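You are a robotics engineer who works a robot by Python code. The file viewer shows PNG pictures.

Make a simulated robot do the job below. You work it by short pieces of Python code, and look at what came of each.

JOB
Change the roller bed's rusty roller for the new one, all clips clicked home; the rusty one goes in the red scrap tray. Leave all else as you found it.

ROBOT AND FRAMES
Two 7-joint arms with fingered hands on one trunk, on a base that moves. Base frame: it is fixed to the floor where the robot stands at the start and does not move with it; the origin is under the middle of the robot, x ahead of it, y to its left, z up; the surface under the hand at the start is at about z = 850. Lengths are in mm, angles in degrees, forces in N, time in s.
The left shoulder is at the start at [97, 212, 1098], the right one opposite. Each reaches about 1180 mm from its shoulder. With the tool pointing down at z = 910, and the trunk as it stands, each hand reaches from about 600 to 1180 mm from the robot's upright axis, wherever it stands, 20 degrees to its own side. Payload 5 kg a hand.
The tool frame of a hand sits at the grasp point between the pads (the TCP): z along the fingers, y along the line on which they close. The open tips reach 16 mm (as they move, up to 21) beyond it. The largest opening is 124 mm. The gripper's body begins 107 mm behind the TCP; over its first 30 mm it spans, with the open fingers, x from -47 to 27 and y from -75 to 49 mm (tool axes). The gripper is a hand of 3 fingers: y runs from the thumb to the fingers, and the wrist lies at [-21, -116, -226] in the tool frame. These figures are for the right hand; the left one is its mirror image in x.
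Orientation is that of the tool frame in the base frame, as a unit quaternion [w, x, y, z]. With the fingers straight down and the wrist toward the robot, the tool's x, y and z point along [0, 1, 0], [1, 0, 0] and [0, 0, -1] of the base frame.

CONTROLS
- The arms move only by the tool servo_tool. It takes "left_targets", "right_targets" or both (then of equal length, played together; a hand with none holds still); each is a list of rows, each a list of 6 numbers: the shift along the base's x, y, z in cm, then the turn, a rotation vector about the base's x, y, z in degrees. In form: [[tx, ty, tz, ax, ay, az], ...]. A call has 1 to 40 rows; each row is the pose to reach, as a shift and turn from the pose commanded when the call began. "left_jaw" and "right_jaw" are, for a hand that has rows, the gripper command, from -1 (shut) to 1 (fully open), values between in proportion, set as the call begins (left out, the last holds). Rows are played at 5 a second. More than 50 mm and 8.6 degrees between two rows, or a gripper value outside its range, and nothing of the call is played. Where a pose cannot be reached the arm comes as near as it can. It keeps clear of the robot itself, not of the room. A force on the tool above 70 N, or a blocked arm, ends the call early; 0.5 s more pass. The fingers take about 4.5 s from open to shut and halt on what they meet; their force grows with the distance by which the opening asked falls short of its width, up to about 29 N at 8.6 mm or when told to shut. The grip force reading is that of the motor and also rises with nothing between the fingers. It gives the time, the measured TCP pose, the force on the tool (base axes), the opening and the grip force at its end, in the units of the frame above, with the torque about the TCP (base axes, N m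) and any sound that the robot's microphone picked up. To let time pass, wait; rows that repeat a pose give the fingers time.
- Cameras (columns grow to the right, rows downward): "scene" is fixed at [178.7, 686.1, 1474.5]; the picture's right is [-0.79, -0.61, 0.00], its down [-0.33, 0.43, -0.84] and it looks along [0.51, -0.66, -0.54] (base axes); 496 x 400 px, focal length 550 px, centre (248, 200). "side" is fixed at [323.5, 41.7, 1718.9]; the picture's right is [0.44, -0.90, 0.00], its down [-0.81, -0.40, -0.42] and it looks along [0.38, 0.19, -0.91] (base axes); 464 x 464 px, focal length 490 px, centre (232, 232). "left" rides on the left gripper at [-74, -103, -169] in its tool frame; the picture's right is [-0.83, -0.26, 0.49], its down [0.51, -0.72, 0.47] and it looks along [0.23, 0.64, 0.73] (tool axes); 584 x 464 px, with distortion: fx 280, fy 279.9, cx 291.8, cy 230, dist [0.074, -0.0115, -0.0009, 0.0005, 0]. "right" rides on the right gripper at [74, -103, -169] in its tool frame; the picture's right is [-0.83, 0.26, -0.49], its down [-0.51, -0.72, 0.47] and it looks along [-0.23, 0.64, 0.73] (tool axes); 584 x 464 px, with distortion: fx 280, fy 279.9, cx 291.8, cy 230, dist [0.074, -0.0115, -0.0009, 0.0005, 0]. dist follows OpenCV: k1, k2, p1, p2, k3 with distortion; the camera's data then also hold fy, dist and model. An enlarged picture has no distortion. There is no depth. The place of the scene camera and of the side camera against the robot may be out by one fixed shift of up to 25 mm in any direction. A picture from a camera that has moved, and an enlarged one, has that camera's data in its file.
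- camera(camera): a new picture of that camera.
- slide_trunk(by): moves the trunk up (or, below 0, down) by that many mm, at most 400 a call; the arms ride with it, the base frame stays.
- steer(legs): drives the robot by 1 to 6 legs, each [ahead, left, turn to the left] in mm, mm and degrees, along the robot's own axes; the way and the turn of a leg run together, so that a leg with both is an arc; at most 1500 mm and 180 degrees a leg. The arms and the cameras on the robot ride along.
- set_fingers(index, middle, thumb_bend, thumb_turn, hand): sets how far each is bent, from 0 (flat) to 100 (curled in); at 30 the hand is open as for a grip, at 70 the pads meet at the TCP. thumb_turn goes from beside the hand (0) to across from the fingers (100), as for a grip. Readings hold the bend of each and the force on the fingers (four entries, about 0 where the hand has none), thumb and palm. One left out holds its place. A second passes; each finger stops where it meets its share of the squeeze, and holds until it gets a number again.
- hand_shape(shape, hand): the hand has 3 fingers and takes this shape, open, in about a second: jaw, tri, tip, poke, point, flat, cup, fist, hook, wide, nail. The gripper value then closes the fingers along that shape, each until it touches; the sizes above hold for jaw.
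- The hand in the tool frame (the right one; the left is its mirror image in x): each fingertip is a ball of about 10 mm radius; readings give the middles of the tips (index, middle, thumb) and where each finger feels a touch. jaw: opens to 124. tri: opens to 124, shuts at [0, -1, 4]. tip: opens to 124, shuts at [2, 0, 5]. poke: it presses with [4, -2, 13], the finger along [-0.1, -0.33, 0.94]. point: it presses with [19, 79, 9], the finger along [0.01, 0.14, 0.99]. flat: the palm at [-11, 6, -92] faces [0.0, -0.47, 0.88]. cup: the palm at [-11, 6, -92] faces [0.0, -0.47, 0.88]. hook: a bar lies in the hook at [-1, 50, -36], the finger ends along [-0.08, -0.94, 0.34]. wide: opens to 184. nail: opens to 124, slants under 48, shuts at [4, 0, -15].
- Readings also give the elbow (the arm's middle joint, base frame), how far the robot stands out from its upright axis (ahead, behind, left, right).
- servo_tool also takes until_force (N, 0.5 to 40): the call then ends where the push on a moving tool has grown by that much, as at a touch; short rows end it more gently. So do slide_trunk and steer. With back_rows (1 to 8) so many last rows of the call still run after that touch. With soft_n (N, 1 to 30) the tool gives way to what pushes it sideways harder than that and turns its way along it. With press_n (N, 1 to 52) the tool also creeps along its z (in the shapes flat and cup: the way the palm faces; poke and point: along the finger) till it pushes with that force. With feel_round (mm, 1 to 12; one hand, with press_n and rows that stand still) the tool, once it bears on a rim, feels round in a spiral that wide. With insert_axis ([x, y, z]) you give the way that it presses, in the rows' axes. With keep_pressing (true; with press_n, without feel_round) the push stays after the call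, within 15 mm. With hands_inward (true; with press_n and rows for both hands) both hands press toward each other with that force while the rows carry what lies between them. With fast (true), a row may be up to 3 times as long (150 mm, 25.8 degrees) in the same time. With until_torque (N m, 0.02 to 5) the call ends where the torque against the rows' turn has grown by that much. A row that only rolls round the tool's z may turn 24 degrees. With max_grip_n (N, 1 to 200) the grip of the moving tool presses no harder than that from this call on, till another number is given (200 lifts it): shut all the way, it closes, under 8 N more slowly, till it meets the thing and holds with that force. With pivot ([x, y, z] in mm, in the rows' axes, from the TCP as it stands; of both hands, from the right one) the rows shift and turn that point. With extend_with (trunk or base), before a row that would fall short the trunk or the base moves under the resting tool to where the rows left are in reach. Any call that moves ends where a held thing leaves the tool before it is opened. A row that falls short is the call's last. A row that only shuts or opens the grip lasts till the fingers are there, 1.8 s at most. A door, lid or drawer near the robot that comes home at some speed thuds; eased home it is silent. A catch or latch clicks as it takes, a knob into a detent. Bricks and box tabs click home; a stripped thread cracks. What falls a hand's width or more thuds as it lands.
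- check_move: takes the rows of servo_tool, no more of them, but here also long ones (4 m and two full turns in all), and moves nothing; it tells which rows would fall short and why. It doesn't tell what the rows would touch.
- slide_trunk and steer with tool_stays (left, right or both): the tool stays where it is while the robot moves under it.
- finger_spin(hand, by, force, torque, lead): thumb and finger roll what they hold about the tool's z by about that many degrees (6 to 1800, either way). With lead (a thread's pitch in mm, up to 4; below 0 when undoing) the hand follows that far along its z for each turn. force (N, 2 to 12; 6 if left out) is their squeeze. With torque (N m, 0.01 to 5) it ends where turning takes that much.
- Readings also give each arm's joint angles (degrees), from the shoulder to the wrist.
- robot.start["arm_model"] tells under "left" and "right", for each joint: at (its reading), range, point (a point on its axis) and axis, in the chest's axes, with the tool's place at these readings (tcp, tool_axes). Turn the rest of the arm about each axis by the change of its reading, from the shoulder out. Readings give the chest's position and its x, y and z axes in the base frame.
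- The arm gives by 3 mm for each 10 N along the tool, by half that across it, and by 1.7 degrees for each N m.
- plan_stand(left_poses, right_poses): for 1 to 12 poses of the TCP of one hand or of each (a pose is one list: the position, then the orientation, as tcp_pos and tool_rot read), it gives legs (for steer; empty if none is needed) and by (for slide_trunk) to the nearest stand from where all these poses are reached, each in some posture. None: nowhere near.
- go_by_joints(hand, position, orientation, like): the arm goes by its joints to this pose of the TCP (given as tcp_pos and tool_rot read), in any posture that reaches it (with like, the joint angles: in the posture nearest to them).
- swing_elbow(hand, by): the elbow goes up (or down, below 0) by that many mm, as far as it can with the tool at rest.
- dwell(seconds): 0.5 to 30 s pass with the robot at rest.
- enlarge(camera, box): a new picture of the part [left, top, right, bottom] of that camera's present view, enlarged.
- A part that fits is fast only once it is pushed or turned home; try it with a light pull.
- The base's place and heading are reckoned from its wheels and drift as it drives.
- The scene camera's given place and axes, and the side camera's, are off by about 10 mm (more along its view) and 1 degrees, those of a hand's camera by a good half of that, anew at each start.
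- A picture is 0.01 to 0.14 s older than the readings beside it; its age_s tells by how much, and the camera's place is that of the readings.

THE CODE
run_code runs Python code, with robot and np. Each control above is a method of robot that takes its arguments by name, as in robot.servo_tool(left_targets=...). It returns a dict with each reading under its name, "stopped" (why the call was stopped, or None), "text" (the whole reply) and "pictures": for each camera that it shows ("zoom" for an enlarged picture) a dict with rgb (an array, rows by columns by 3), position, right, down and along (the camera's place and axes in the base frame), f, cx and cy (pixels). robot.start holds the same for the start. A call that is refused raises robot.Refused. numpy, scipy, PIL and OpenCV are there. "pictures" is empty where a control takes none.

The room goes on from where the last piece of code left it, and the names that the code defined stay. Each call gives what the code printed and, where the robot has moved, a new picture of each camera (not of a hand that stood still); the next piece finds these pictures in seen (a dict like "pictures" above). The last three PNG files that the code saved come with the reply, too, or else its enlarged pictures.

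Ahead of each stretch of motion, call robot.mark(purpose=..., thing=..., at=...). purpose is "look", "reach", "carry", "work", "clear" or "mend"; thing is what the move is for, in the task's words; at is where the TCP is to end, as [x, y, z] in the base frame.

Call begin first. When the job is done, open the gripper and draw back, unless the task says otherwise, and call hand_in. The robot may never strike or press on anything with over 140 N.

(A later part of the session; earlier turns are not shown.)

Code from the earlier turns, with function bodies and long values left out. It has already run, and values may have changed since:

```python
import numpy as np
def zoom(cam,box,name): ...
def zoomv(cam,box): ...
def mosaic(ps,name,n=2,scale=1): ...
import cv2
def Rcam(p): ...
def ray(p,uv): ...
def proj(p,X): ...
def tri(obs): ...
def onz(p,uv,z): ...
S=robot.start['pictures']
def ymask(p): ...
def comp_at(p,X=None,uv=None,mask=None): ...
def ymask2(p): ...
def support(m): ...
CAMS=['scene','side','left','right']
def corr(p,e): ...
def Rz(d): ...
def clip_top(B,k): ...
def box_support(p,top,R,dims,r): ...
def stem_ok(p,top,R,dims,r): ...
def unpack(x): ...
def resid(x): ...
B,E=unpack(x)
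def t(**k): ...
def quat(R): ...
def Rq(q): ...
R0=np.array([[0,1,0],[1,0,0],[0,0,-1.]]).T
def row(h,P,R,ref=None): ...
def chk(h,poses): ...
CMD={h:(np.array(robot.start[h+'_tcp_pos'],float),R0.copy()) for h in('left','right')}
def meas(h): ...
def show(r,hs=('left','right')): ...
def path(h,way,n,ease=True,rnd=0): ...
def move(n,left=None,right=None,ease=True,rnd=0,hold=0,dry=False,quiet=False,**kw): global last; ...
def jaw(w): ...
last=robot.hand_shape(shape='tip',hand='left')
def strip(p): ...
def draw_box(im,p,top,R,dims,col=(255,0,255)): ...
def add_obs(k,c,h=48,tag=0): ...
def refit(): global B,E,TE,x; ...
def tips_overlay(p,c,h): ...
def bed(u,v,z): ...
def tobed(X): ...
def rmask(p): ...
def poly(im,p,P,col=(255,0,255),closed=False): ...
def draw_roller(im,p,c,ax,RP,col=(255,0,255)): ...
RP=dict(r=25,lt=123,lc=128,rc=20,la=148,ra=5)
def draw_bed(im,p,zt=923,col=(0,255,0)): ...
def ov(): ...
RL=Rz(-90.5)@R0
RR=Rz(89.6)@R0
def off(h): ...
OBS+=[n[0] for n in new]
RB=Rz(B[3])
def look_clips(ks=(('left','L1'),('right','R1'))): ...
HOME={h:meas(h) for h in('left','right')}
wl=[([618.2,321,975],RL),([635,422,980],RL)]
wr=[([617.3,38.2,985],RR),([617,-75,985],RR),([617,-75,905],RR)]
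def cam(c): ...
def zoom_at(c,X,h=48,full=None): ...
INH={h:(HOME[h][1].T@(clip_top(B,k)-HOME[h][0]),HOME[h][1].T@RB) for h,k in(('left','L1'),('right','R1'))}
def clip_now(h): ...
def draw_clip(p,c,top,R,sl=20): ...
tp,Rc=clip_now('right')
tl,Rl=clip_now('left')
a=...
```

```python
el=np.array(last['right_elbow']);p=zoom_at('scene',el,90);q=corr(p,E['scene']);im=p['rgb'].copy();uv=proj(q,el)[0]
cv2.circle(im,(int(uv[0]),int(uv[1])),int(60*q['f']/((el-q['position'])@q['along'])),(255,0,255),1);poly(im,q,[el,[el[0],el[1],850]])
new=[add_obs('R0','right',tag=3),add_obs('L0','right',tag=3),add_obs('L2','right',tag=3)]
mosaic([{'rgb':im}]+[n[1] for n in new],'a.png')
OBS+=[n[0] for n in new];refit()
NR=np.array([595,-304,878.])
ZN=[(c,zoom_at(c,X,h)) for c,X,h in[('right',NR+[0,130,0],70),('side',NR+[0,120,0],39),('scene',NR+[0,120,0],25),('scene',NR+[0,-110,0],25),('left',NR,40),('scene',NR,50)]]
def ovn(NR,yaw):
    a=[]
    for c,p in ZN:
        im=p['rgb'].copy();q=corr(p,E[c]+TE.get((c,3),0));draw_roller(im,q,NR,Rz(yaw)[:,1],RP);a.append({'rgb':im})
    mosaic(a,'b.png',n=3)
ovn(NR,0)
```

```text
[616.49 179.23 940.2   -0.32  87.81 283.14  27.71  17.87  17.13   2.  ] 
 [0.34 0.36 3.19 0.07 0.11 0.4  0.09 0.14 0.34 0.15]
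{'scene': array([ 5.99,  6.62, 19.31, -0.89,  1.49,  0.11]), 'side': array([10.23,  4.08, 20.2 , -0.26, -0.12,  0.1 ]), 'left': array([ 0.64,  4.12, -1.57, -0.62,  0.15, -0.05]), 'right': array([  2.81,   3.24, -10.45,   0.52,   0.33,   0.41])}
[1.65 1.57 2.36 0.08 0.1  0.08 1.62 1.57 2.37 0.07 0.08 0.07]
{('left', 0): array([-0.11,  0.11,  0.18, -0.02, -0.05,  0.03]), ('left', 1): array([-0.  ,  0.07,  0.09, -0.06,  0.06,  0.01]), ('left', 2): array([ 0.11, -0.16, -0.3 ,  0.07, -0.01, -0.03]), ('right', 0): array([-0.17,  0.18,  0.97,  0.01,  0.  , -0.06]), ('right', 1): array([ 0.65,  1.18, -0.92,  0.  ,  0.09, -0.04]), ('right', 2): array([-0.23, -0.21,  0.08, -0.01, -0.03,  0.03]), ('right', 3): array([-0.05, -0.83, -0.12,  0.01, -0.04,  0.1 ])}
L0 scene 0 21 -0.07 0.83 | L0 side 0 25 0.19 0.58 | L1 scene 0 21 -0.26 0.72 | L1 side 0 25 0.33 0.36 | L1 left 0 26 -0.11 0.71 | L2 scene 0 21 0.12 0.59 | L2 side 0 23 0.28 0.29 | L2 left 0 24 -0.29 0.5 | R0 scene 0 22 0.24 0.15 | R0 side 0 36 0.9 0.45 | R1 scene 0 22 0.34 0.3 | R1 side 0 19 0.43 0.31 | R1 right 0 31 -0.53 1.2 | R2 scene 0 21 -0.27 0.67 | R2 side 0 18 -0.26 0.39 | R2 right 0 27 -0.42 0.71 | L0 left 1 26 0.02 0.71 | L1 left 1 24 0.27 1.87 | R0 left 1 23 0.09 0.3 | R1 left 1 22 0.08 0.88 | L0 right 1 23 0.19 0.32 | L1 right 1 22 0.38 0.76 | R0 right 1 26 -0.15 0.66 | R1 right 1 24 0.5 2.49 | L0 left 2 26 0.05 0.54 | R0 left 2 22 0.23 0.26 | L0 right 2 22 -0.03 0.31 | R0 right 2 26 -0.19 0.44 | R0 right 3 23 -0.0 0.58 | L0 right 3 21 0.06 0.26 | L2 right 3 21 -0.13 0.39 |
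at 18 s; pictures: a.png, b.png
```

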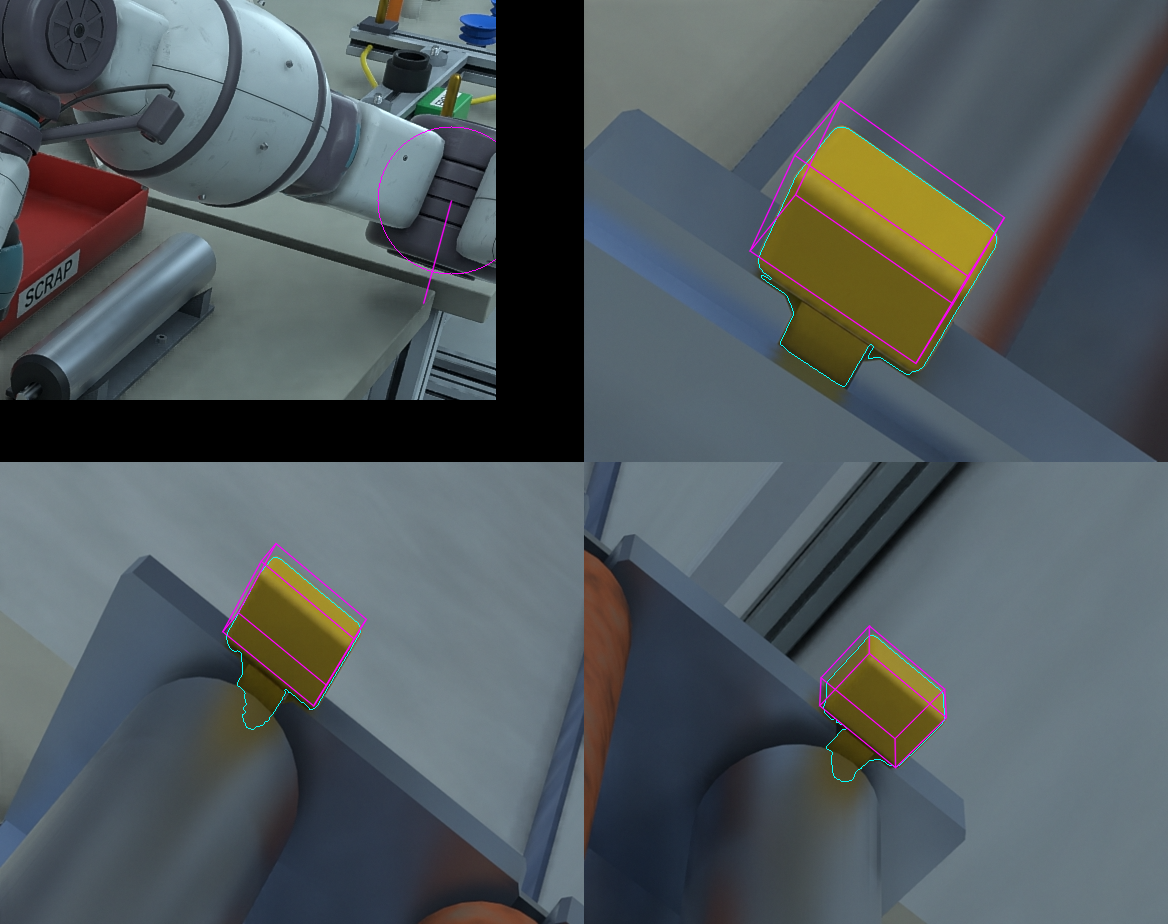

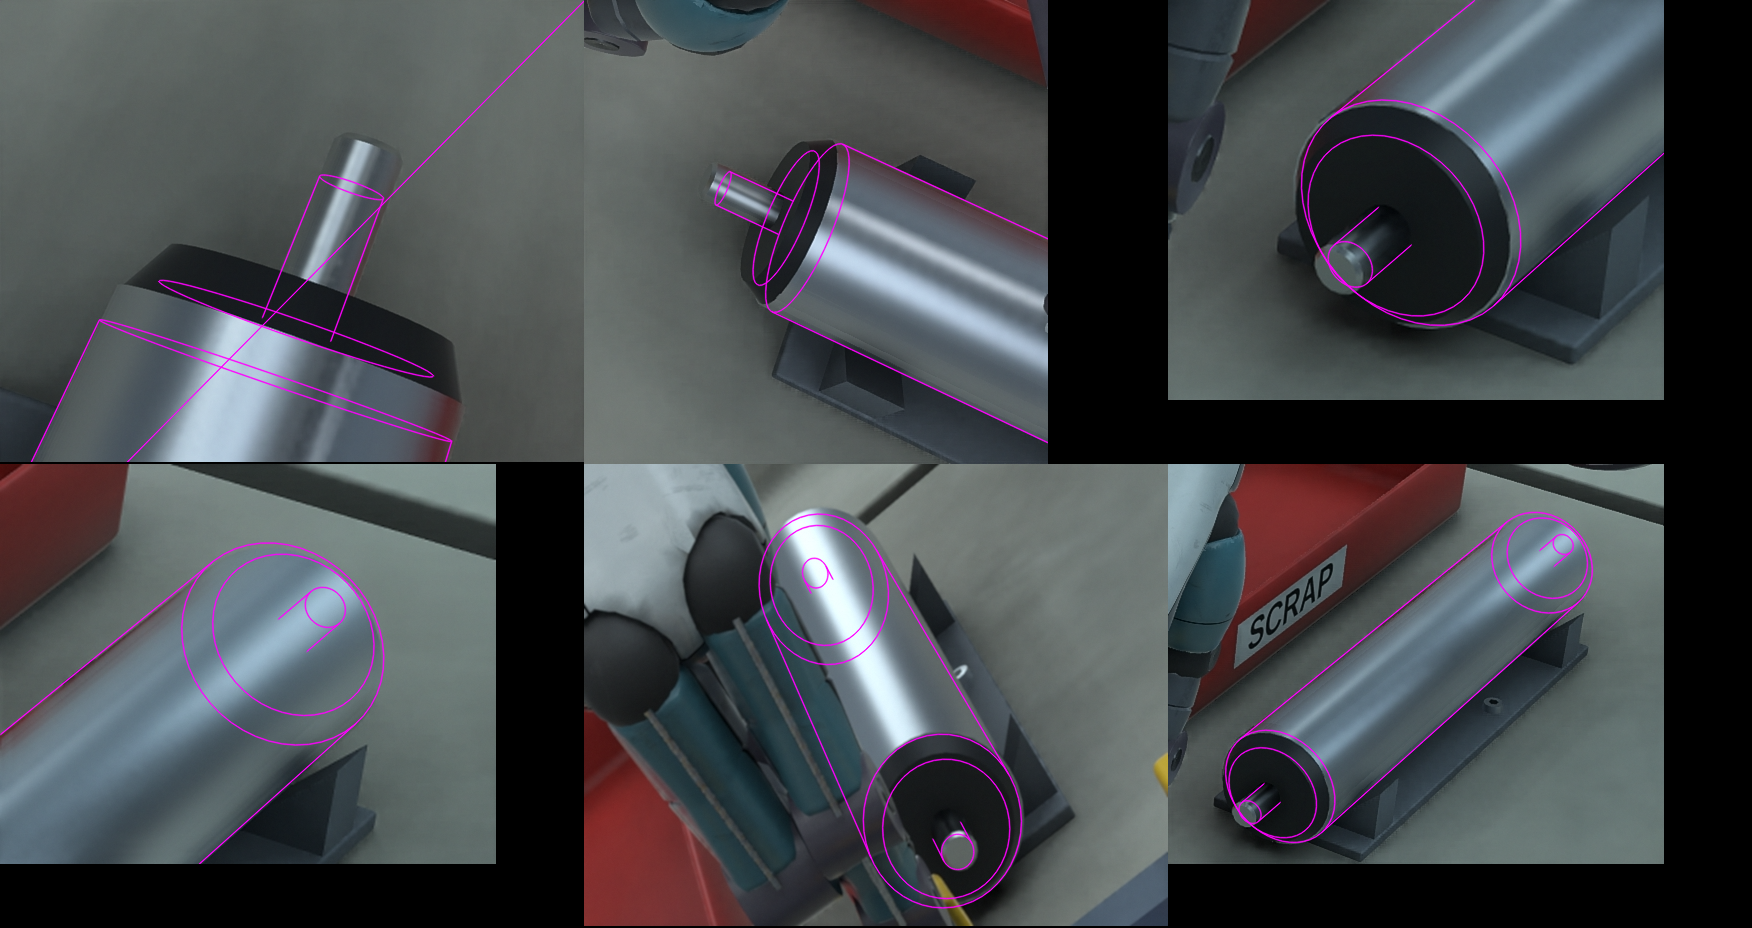

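```python
robot.mark(purpose='carry',thing='right clip (stand it on the bench)',at=[617,-75,886])
last=robot.swing_elbow(hand='right',by=50);show(last,['right']);print(last['right_elbow'],last['right_joint angles'])
r=move(3,right=[([617,-75,892],RR)],ease=False,until_force=3)
if not r['stopped']:
    r=move(12,right=[([617,-75,880],RR)],ease=False,until_force=2.5)
print(last['right_elbow'],last['right_joint angles'])
tp,Rc=clip_now('right');print(tp)
mosaic([draw_clip(zoom_at('right',tp-[0,0,20],50),'right',tp,Rc),zoom_at('scene',tp-[0,0,20],22),zoom_at('side',tp-[0,0,20],30)],'a.png',n=3)
```

```text
t 18.9 stopped: None
  right pos [616.4, -74.1, 905.3] cmd [617. -75. 905.] rot [89.43  0.34  0.11] F [0.5, -0.4, -0.1] T [0.02, 0.0, 0.01]
    w 13.7 gf 19.8 ff [17.9, 0.1, 0.1, 0.1, 17.9, 0.0] tips [[3.0, 15.2, 4.3], [-12.8, -3.0, -71.0], [1.8, -18.0, 3.5]] bend [65.0, 100.0, 65.0, 100.0]
     right_touch [[2.7, 9.3, 5.0], None, [1.2, -8.8, 3.1]]
[420.7, -549.8, 990.7] [104.3, 48.6, -59.4, 117.2, 99.3, -75.5, -25.1]
t 19.9 stopped: None
  > right joints allow a turn about the tool's z of: [170.0, -160.0]
  right pos [615.8, -75.3, 891.2] cmd [617. -75. 892.] rot [89.54  0.23  0.11] F [-0.7, 1.1, -0.3] T [0.02, 0.01, 0.03]
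    w 13.7 gf 20.0 ff [17.9, 0.0, 0.0, 0.0, 18.0, 0.0] tips [[3.0, 15.2, 4.3], [-12.8, -3.0, -71.0], [1.8, -18.0, 3.5]] bend [65.0, 100.0, 65.0, 100.0]
     right_touch [[3.3, 8.9, 5.2], None, [1.3, -8.7, 3.1]]
t 21.9 stopped: stopped in row 8 (right hand): the force on the tool changed by as much as was asked; the commanded pose now lies on the row's line, as far along as the tool got
  > right joints allow a turn about the tool's z of: [170.0, -160.0]
  > stopped in row 8 (right hand): the force on the tool changed by as much as was asked; the commanded pose now lies on the row's line, as far along as the tool got
  right pos [617.0, -76.2, 887.4] cmd [617.  -76.2 887.4] rot [89.43  0.23  0.11] F [0.9, 0.8, -0.4] T [0.03, 0.03, 0.01]
    w 13.7 gf 20.3 ff [18.1, 0.0, 0.0, 0.1, 18.1, 0.0] tips [[3.0, 15.2, 4.3], [-12.8, -3.0, -71.0], [1.8, -18.0, 3.5]] bend [65.0, 100.0, 65.0, 100.0]
     right_touch [[3.0, 9.6, 4.8], None, [0.6, -9.1, 2.5]]
[415.9, -550.6, 981.1] [102.6, 48.8, -59.7, 117.3, 98.1, -74.5, -25.9]
[614.13 -77.61 887.8 ]
at 22 s; pictures: scene, right, side, a.png
```

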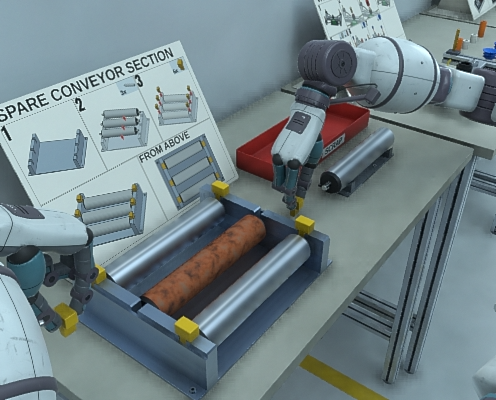

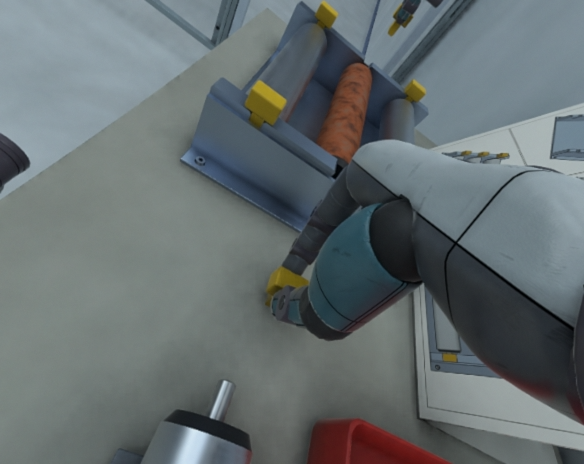

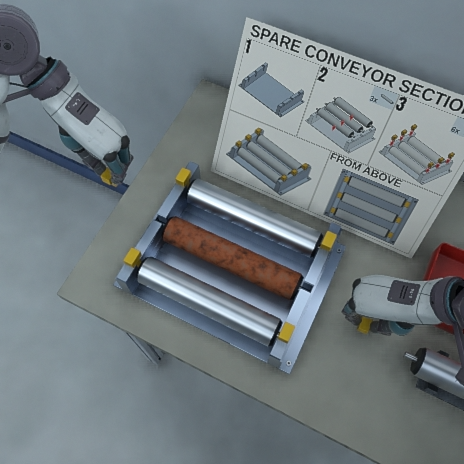

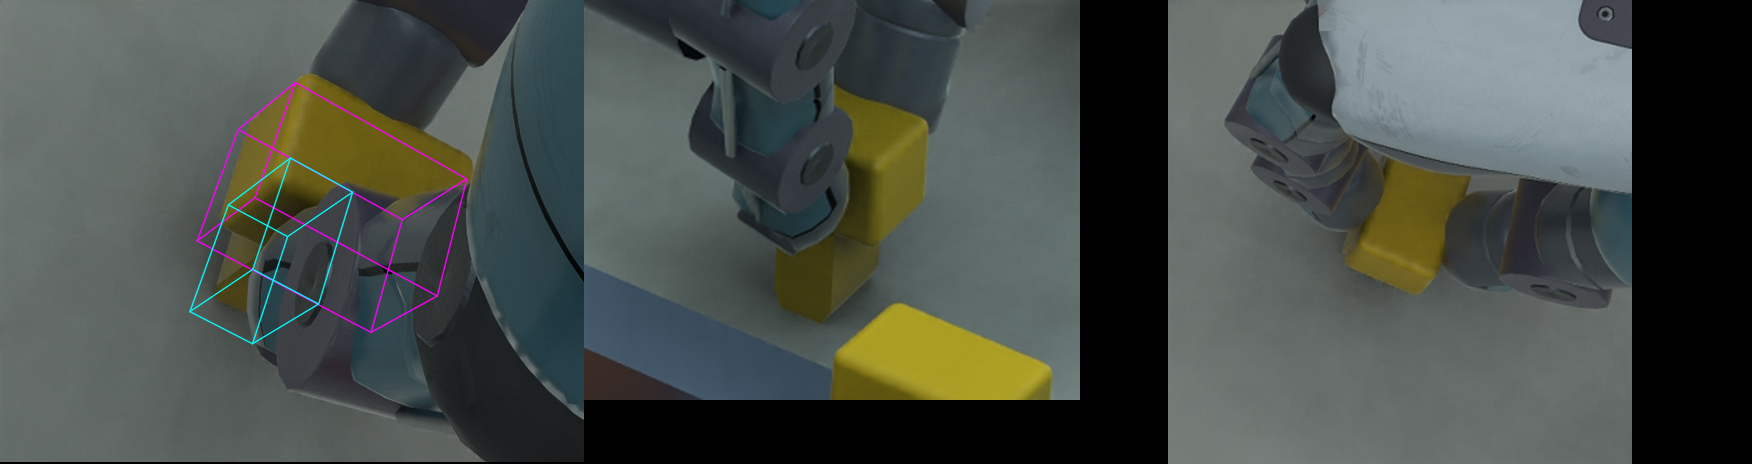

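```python
PARK=meas('right')
robot.mark(purpose='clear',thing='right clip',at=[617,-76,887])
r=move(1,right=[(CMD['right'][0],RR)],hold=3,right_jaw=jaw(50))
tp,Rc=clip_now('right');print(tp)
ZP=[('right',zoom_at('right',tp-[0,0,20],50)),('scene',zoom_at('scene',tp-[0,0,20],25)),('side',zoom_at('side',tp-[0,0,20],30))]
mosaic([draw_clip(dict(p),c,tp,Rc) for c,p in ZP],'a.png',n=3)
```

```text
t 24.1 stopped: None
  > right joints allow a turn about the tool's z of: [170.0, -160.0]
  right pos [618.1, -75.0, 888.1] cmd [617.  -76.2 887.4] rot [89.43  0.23  0.11] F [-1.2, 0.0, 0.1] T [-0.03, -0.01, 0.01]
    w 51.2 gf 0.1 ff [0.0, 0.0, 0.1, 0.0, 0.0, 0.1] tips [[0.2, 34.0, 4.7], [-12.9, -4.1, -56.7], [0.0, -35.0, 2.5]] bend [54.0, 93.0, 53.0, 100.0]
     right_mean force [0.17, -0.09, 0.39]
[615.23 -76.41 888.5 ]
at 24 s; pictures: scene, right, side, a.png
```

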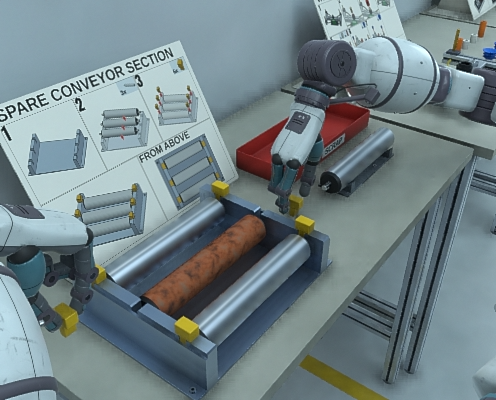

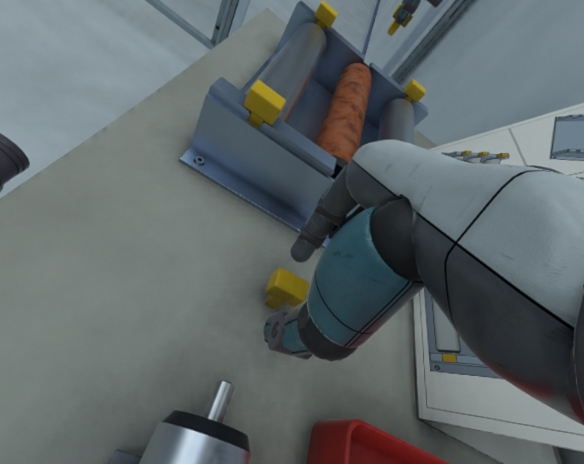

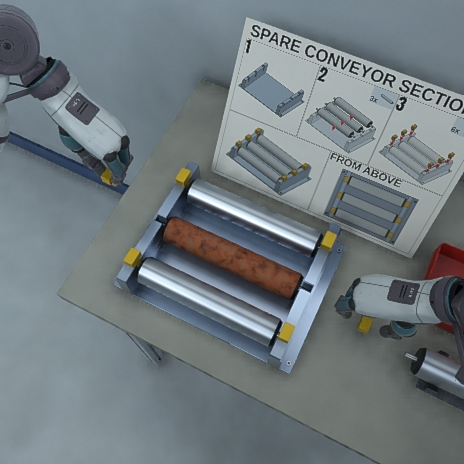

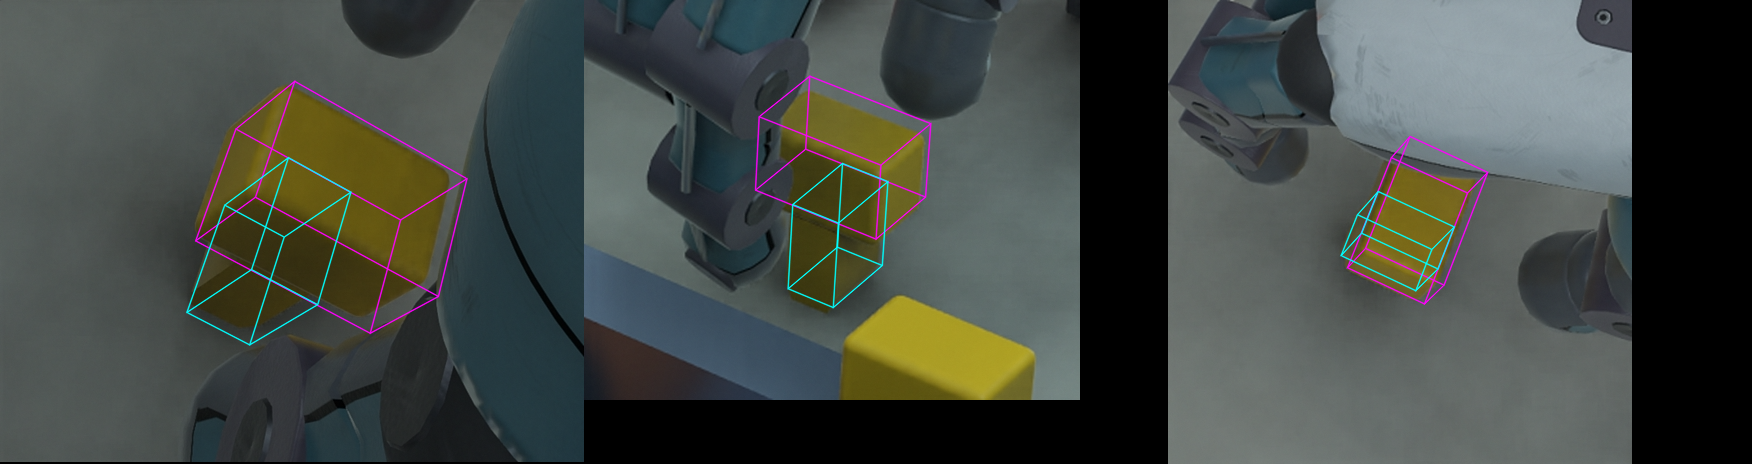

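```python
RB=Rz(B[3]);CB=np.array([B[0],B[1],0]);ZA=B[2]-45.2
RG=Rz(-0.3)@R0
w=[([617,-76,990],RR),([616.5,30,1005],Rz(52)@R0),([616.5,180,985],RG)]
move(18,right=w,rnd=25,dry=True)
robot.mark(purpose='reach',thing='rusty roller',at=[616.5,180,896])
r=move(18,right=w,rnd=25)
last=robot.hand_shape(shape='jaw',hand='right');show(last,['right']);print(last['right_elbow'],last['right_joint angles'])
```

```text
right_targets max step 31.192292722797067 8.763495171750904
every row is in reach
right fingertips at the last pose, as now bent (base frame): [[650.0, 181.0, 980.0], [612.0, 168.0, 1042.0], [581.0, 181.0, 982.0]]
Traceback (most recent call last):
  File "code22", line 7, in <module>
    r=move(18,right=w,rnd=25)
  File "code7", line 39, in move
    r=robot.servo_tool(**args,**kw);last=r;LOG.append(r)
Refused: row 7 steps farther than a row can; nothing moved
at 24 s; pictures: scene, side
```

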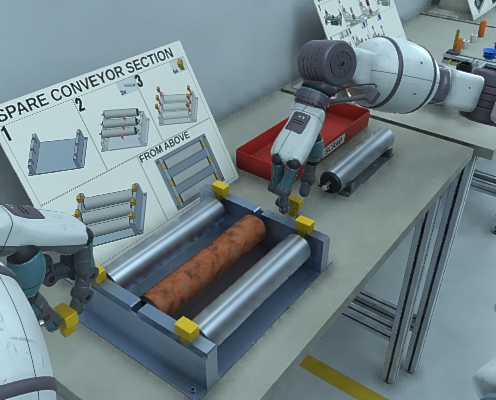

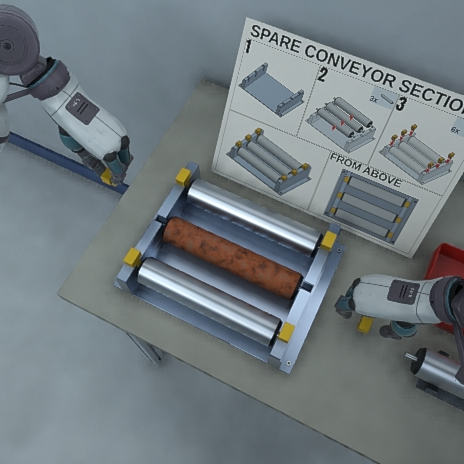

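```python
r=move(20,right=w,rnd=25)
last=robot.hand_shape(shape='jaw',hand='right');show(last,['right']);print(last['right_elbow'],last['right_joint angles'])
```

```text
t 28.5 stopped: None
  > right joints allow a turn about the tool's z of: [100.0, -250.0]
  right pos [614.9, 180.5, 984.6] cmd [616.5 180.  985. ] rot [-0.24  0.24 -0.08] F [-0.4, 0.4, -0.1] T [-0.04, 0.01, 0.01]
    w 51.2 gf 0.0 ff [0.0, 0.0, 0.0, 0.0, 0.1, 0.1] tips [[0.2, 34.0, 4.7], [-12.9, -4.1, -56.7], [0.0, -35.0, 2.5]] bend [53.0, 93.0, 53.0, 100.0]
t 29.4 stopped: None
  right pos [615.1, 180.5, 985.0] cmd [616.5 180.  985. ] rot [-0.24  0.32 -0.  ] F [-0.6, -0.1, 0.5] T [-0.02, 0.0, -0.01]
    w 114.1 gf 0.0 ff [0.0, 0.0, 0.1, 0.0, 0.0, 0.1] tips [[8.2, 70.8, 4.3], [-15.7, 63.1, 5.0], [0.2, -71.8, 2.1]] bend [31.0, 35.0, 33.0, 98.0]
[563.0, -277.2, 1174.1] [134.5, 12.1, -83.7, 114.2, 64.9, -101.0, 98.4]
at 29 s; pictures: scene, right, side
```

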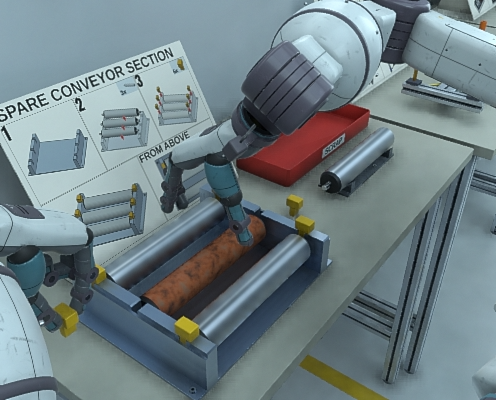

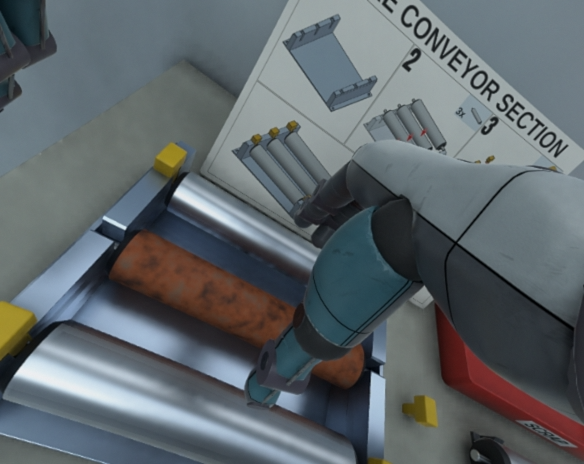

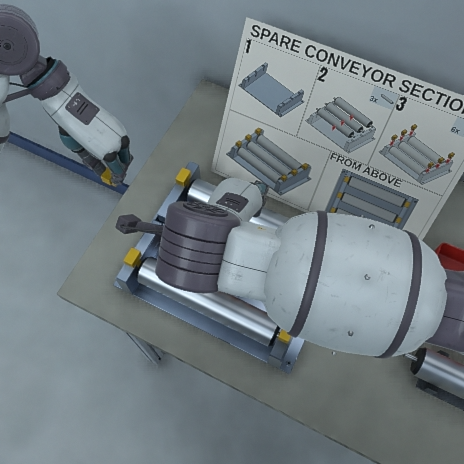

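```python
ZT=B[2]-18.2
def draw_slot(im,p,col=(0,255,0)):
    for s in(-1,1):
        for e in(-1,1):
            poly(im,p,[bed(e*30,s*132.5,ZT),bed(e*8,s*132.5,ZT),bed(e*8,s*150.5,ZT),bed(e*30,s*150.5,ZT)],col)
            poly(im,p,[bed(e*5.5,s*132.5,ZA),bed(e*5.5,s*132.5,ZT-2.5),bed(e*5.5,s*150.5,ZT-2.5)],col)
RP.update(rc=21,la=149)
def look_slots(views,roller=None,name='a.png',raw=True):
    a=[];b=[];out=[]
    for c,X,h in views:
        p=zoom_at(c,X,h);q=corr(p,E[c]);im=p['rgb'].copy();draw_slot(im,q);out.append((c,p))
        if roller is not None: draw_roller(im,q,roller[0],roller[1],RP)
        a.append({'rgb':im});b.append(p)
    mosaic(a+(b if raw else []),name,n=len(views) if raw else 2);return out
o=look_slots([('right',bed(0,138,915),48),('right',bed(0,-138,915),48)],(bed(0,0,ZA),RB[:,1]))
o=look_slots([('scene',bed(0,138,915),25),('scene',bed(0,-138,915),22)],(bed(0,0,ZA),RB[:,1]),'b.png')
n4=add_obs('L2','right',tag=4)
PK=np.array([614.8,-76,886.7])
pk4=zoom_at('right',PK-[0,0,18],48);pk5=zoom_at('scene',PK-[0,0,18],22)
mosaic([n4[1],draw_clip(dict(pk4),'right',PK,RB),draw_clip(dict(pk5),'scene',PK,RB)],'c.png',n=3)
```

```text
at 30 s; pictures: a.png, b.png, c.png
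```

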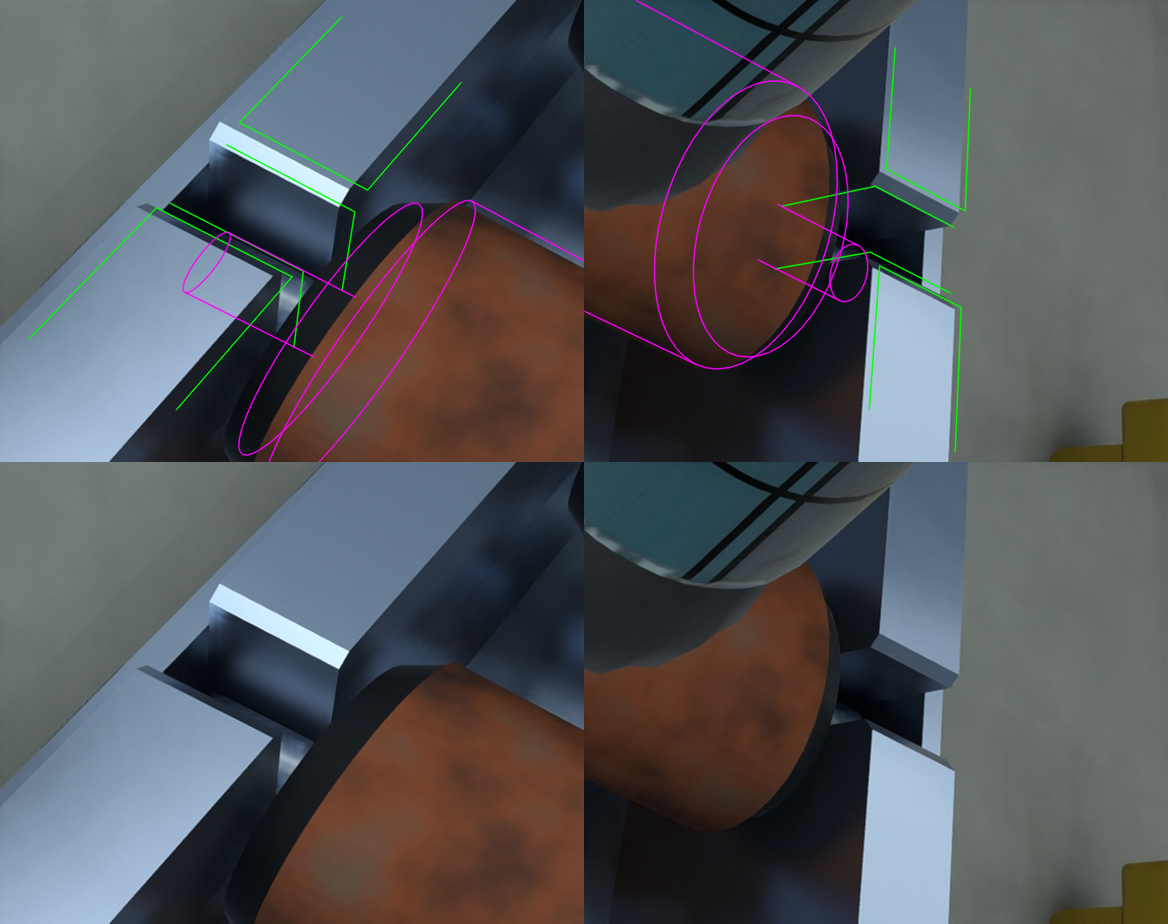

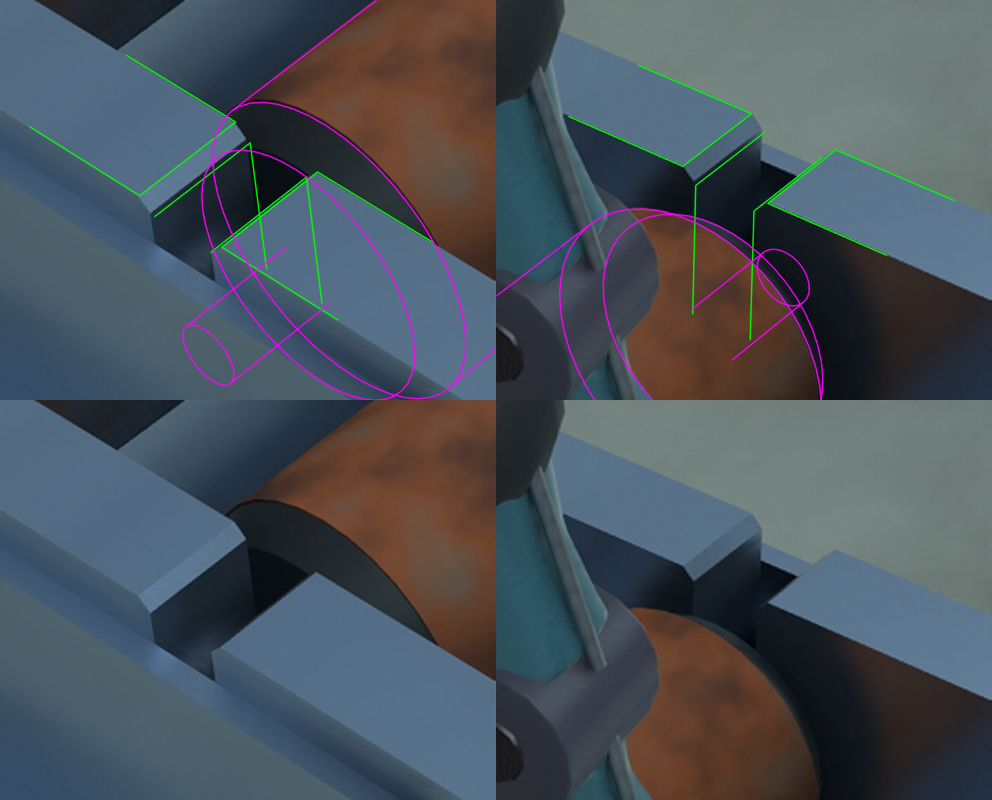

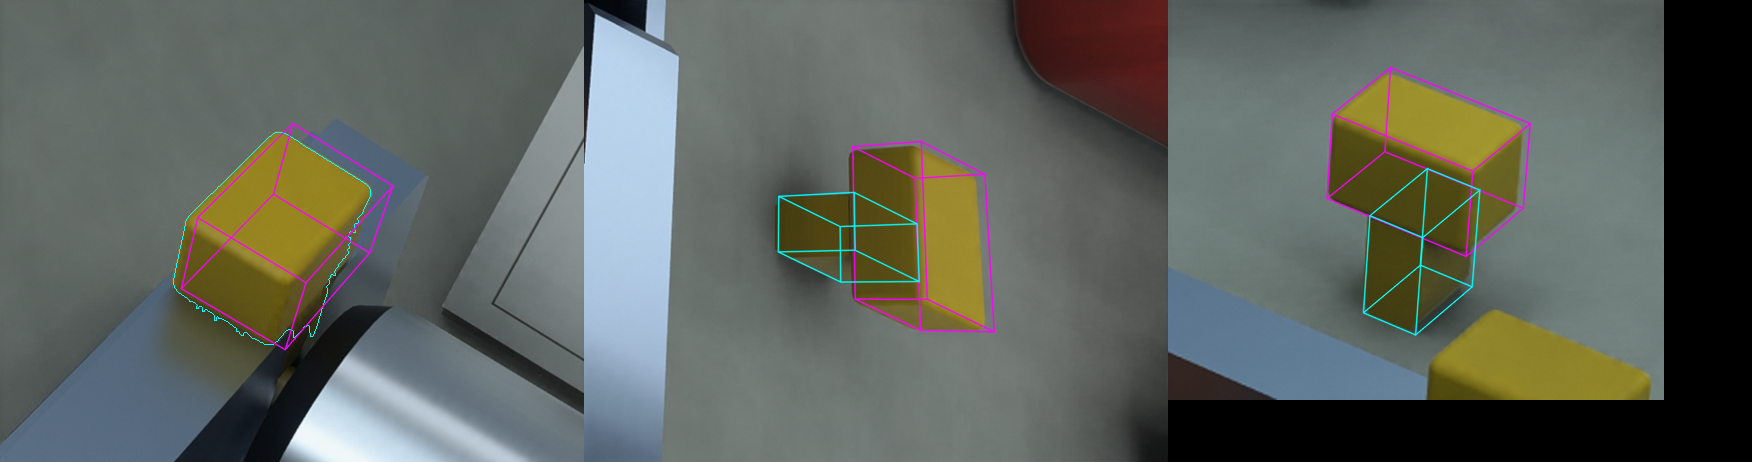

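```python
r=move(16,right=[([616.5,180.8,896],RG)],right_jaw=jaw(66),until_force=6)
print(last['right_elbow'],last['right_joint angles'])
o=look_slots([('right',bed(0,138,915),60),('scene',bed(0,0,905),50)],(bed(0,0,ZA),RB[:,1]))
```

```text
t 35.5 stopped: None
  > right joints allow a turn about the tool's z of: [80.0, -260.0]
  right pos [613.6, 182.2, 896.8] cmd [616.5 180.8 896. ] rot [-0.16  0.08 -0.08] F [-2.0, -0.7, 2.0] T [-0.03, -0.09, 0.01]
    w 65.5 gf 0.1 ff [0.0, 2.5, 0.0, 0.0, 0.1, 0.0] tips [[8.4, 41.9, 4.9], [-15.9, 40.7, 4.7], [0.0, -43.9, 4.6]] bend [49.0, 50.0, 49.0, 100.0]
     right_touch [None, [-15.4, 67.2, -6.2], None]
[566.6, -274.7, 1149.2] [132.2, 11.8, -92.8, 115.9, 59.3, -95.1, 103.7]
at 36 s; pictures: scene, right, side, a.png
```

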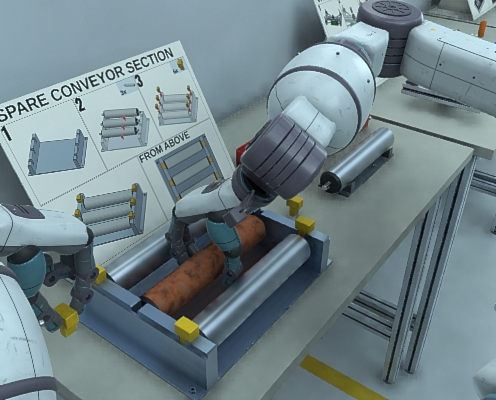

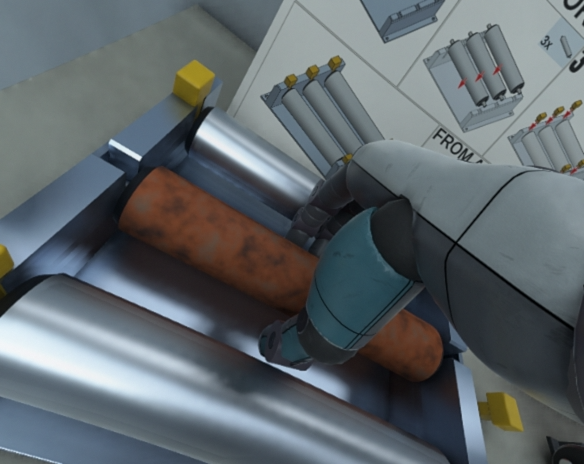

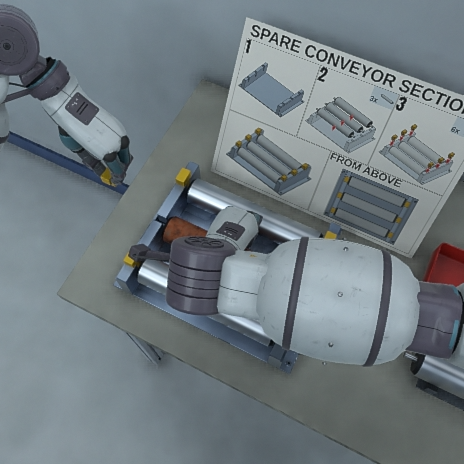

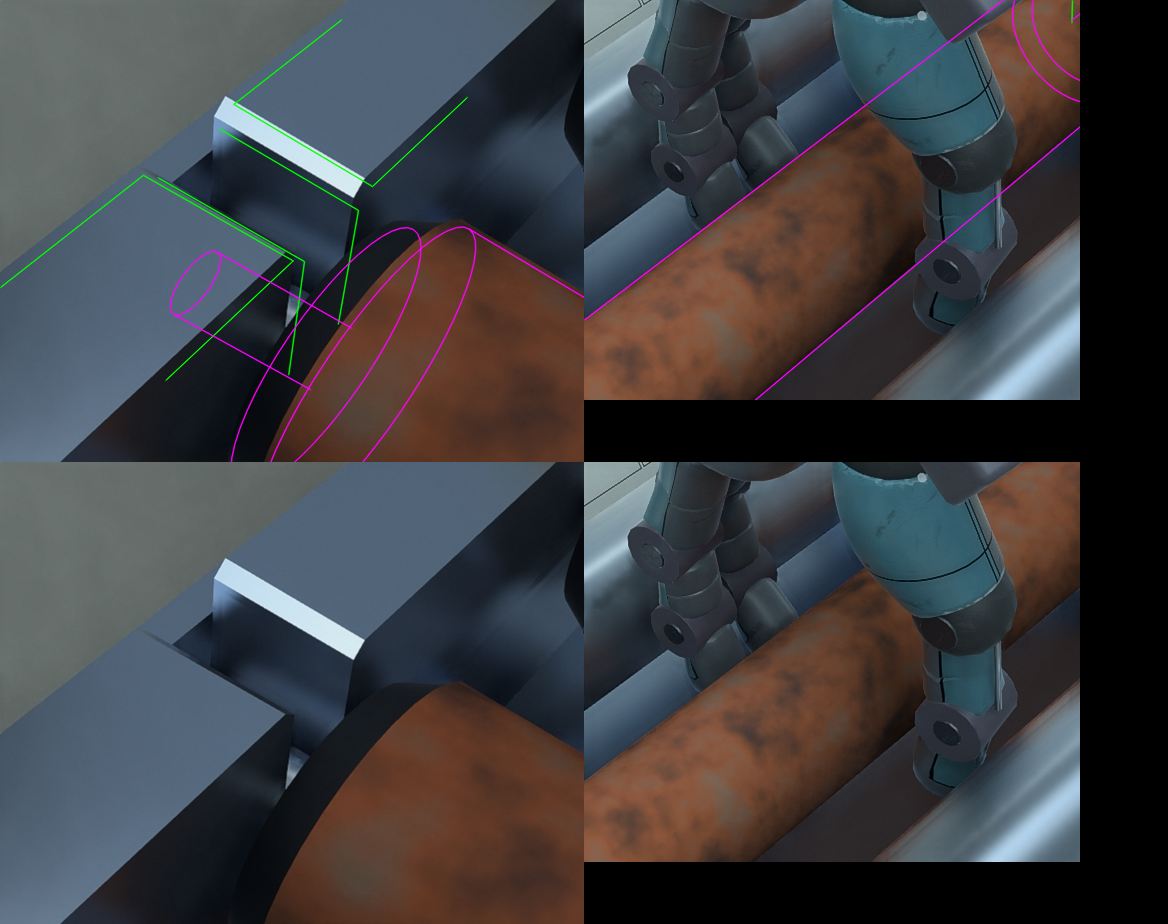

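```python
r=move(1,right=[([616.5,180.3,896],RG)],hold=6,right_jaw=-1,max_grip_n=200)
o=look_slots([('right',bed(0,0,900),80),('scene',bed(0,0,905),50)],(bed(0,0,ZA),RB[:,1]))
```

```text
t 38.1 stopped: None
  > right joints allow a turn about the tool's z of: [80.0, -260.0]
  right pos [616.7, 182.0, 894.3] cmd [616.5 180.3 896. ] rot [-0.16  0.16 -0.16] F [1.7, -0.5, -0.3] T [0.0, -0.01, 0.0]
    w 42.6 gf 28.2 ff [18.7, 8.5, 0.0, 0.0, 25.6, 0.0] tips [[7.7, 30.8, 5.0], [-15.9, 32.0, 3.7], [0.1, -32.0, 2.9]] bend [56.0, 56.0, 57.0, 100.0]
     right_mean force [1.43, 0.47, -0.07]
     right_touch [[7.7, 24.6, 4.9], [-17.0, 25.8, 4.6], [-0.1, -24.4, 2.8]]
at 38 s; pictures: scene, right, side, a.png
```

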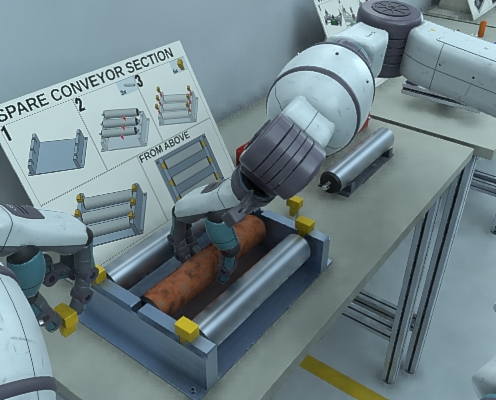

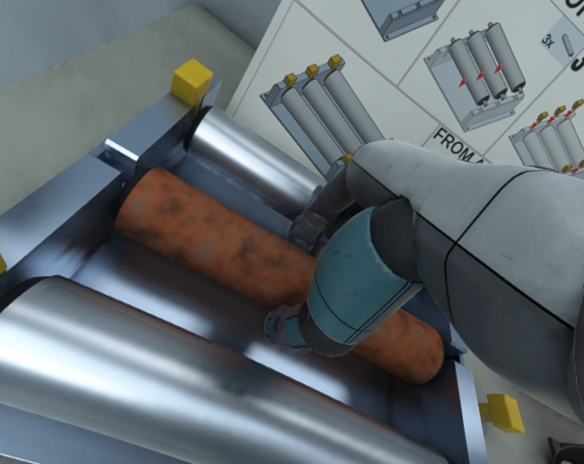

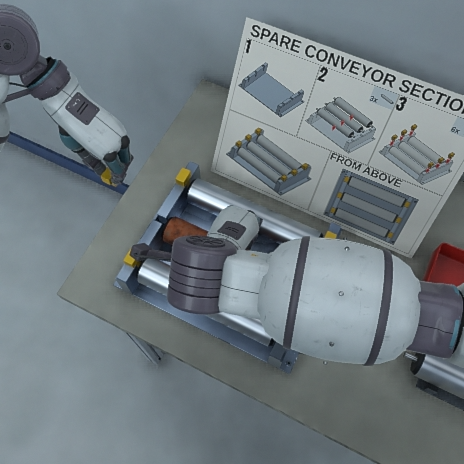

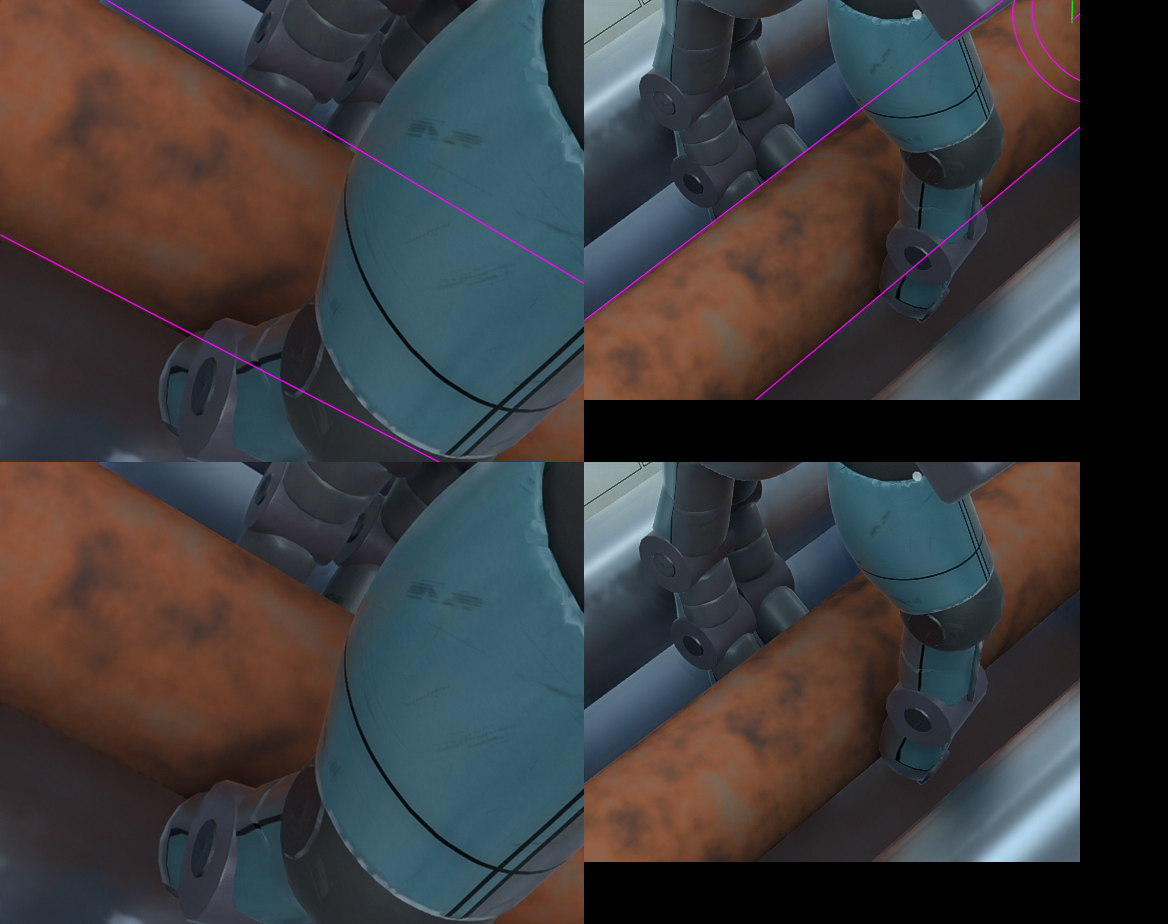

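```python
SEAT=meas('right');SEATCMD=CMD['right']
robot.mark(purpose='carry',thing='rusty roller',at=[738,-315,882])
r=move(8,right=[([616.5,180.5,940],RG)],ease=False,until_force=18)
if not r['stopped']: r=move(4,right=[([616.5,180.5,995],RG)])
P,R=meas('right');rc=P+R@SEAT[1].T@(bed(0,0,ZA)-SEAT[0]);ax=R@SEAT[1].T@RB[:,1]
o=look_slots([('right',rc+ax*130,70),('scene',rc+ax*130,35),('scene',rc-ax*130,35)],(rc,ax))
SC={c:corr(S[c],E[c]) for c in CAMS}
print('tray near-left top',t(scene=(290,169),right=(236,363)))
print('tray far-left top',t(scene=(236.5,149.5),right=(275,277)))
for uv in [(289.5,168.5),(236.5,149.5),(322,97),(370,110)]: print('tray',onz(SC['scene'],uv,895))
print(onz(SC['scene'],(288,185.5),850),onz(SC['right'],(452,460),895),onz(SC['right'],(445,368),895))
```

```text
t 40.5 stopped: None
  > right joints allow a turn about the tool's z of: [100.0, -250.0]
  right pos [615.5, 182.0, 939.1] cmd [616.5 180.5 940. ] rot [-0.08  0.16 -0.16] F [-0.1, -0.2, -6.1] T [0.02, 0.02, 0.03]
    w 41.1 gf 28.6 ff [18.0, 8.1, 0.0, 0.0, 26.1, 0.1] tips [[9.1, 31.0, 5.3], [-15.9, 32.0, 3.7], [0.1, -32.3, 3.4]] bend [56.0, 56.0, 57.0, 100.0]
     right_touch [[7.9, 24.9, 4.5], [-16.6, 24.9, 3.9], [0.0, -24.1, 4.5]]
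t 41.8 stopped: None
  > right joints allow a turn about the tool's z of: [100.0, -250.0]
  right pos [616.7, 180.8, 994.3] cmd [616.5 180.5 995. ] rot [-0.32  0.16 -0.  ] F [0.9, 0.3, -6.0] T [0.01, 0.01, 0.03]
    w 40.8 gf 29.2 ff [18.1, 8.1, 0.1, 0.0, 26.1, 0.1] tips [[9.1, 31.0, 5.3], [-15.9, 32.0, 3.7], [0.1, -32.3, 3.4]] bend [56.0, 56.0, 57.0, 100.0]
     right_touch [[8.7, 25.3, 5.2], [-16.4, 24.6, 4.0], [-0.2, -24.1, 2.9]]
tray near-left top (array([ 665.53, -131.77,  906.32]), array([1.31, 1.31]))
tray far-left top (array([ 806.14, -144.64,  896.93]), array([0.46, 0.46]))
tray [ 676.05 -149.77  895.  ]
tray [ 808.88 -147.55  895.  ]
tray [ 805.75 -503.99  895.  ]
tray [ 672.68 -507.66  895.  ]
[ 680.38 -155.29  850.  ] [ 677.08 -512.55  895.  ] [ 814.   -522.03  895.  ]
at 42 s; pictures: scene, right, side, a.png
```

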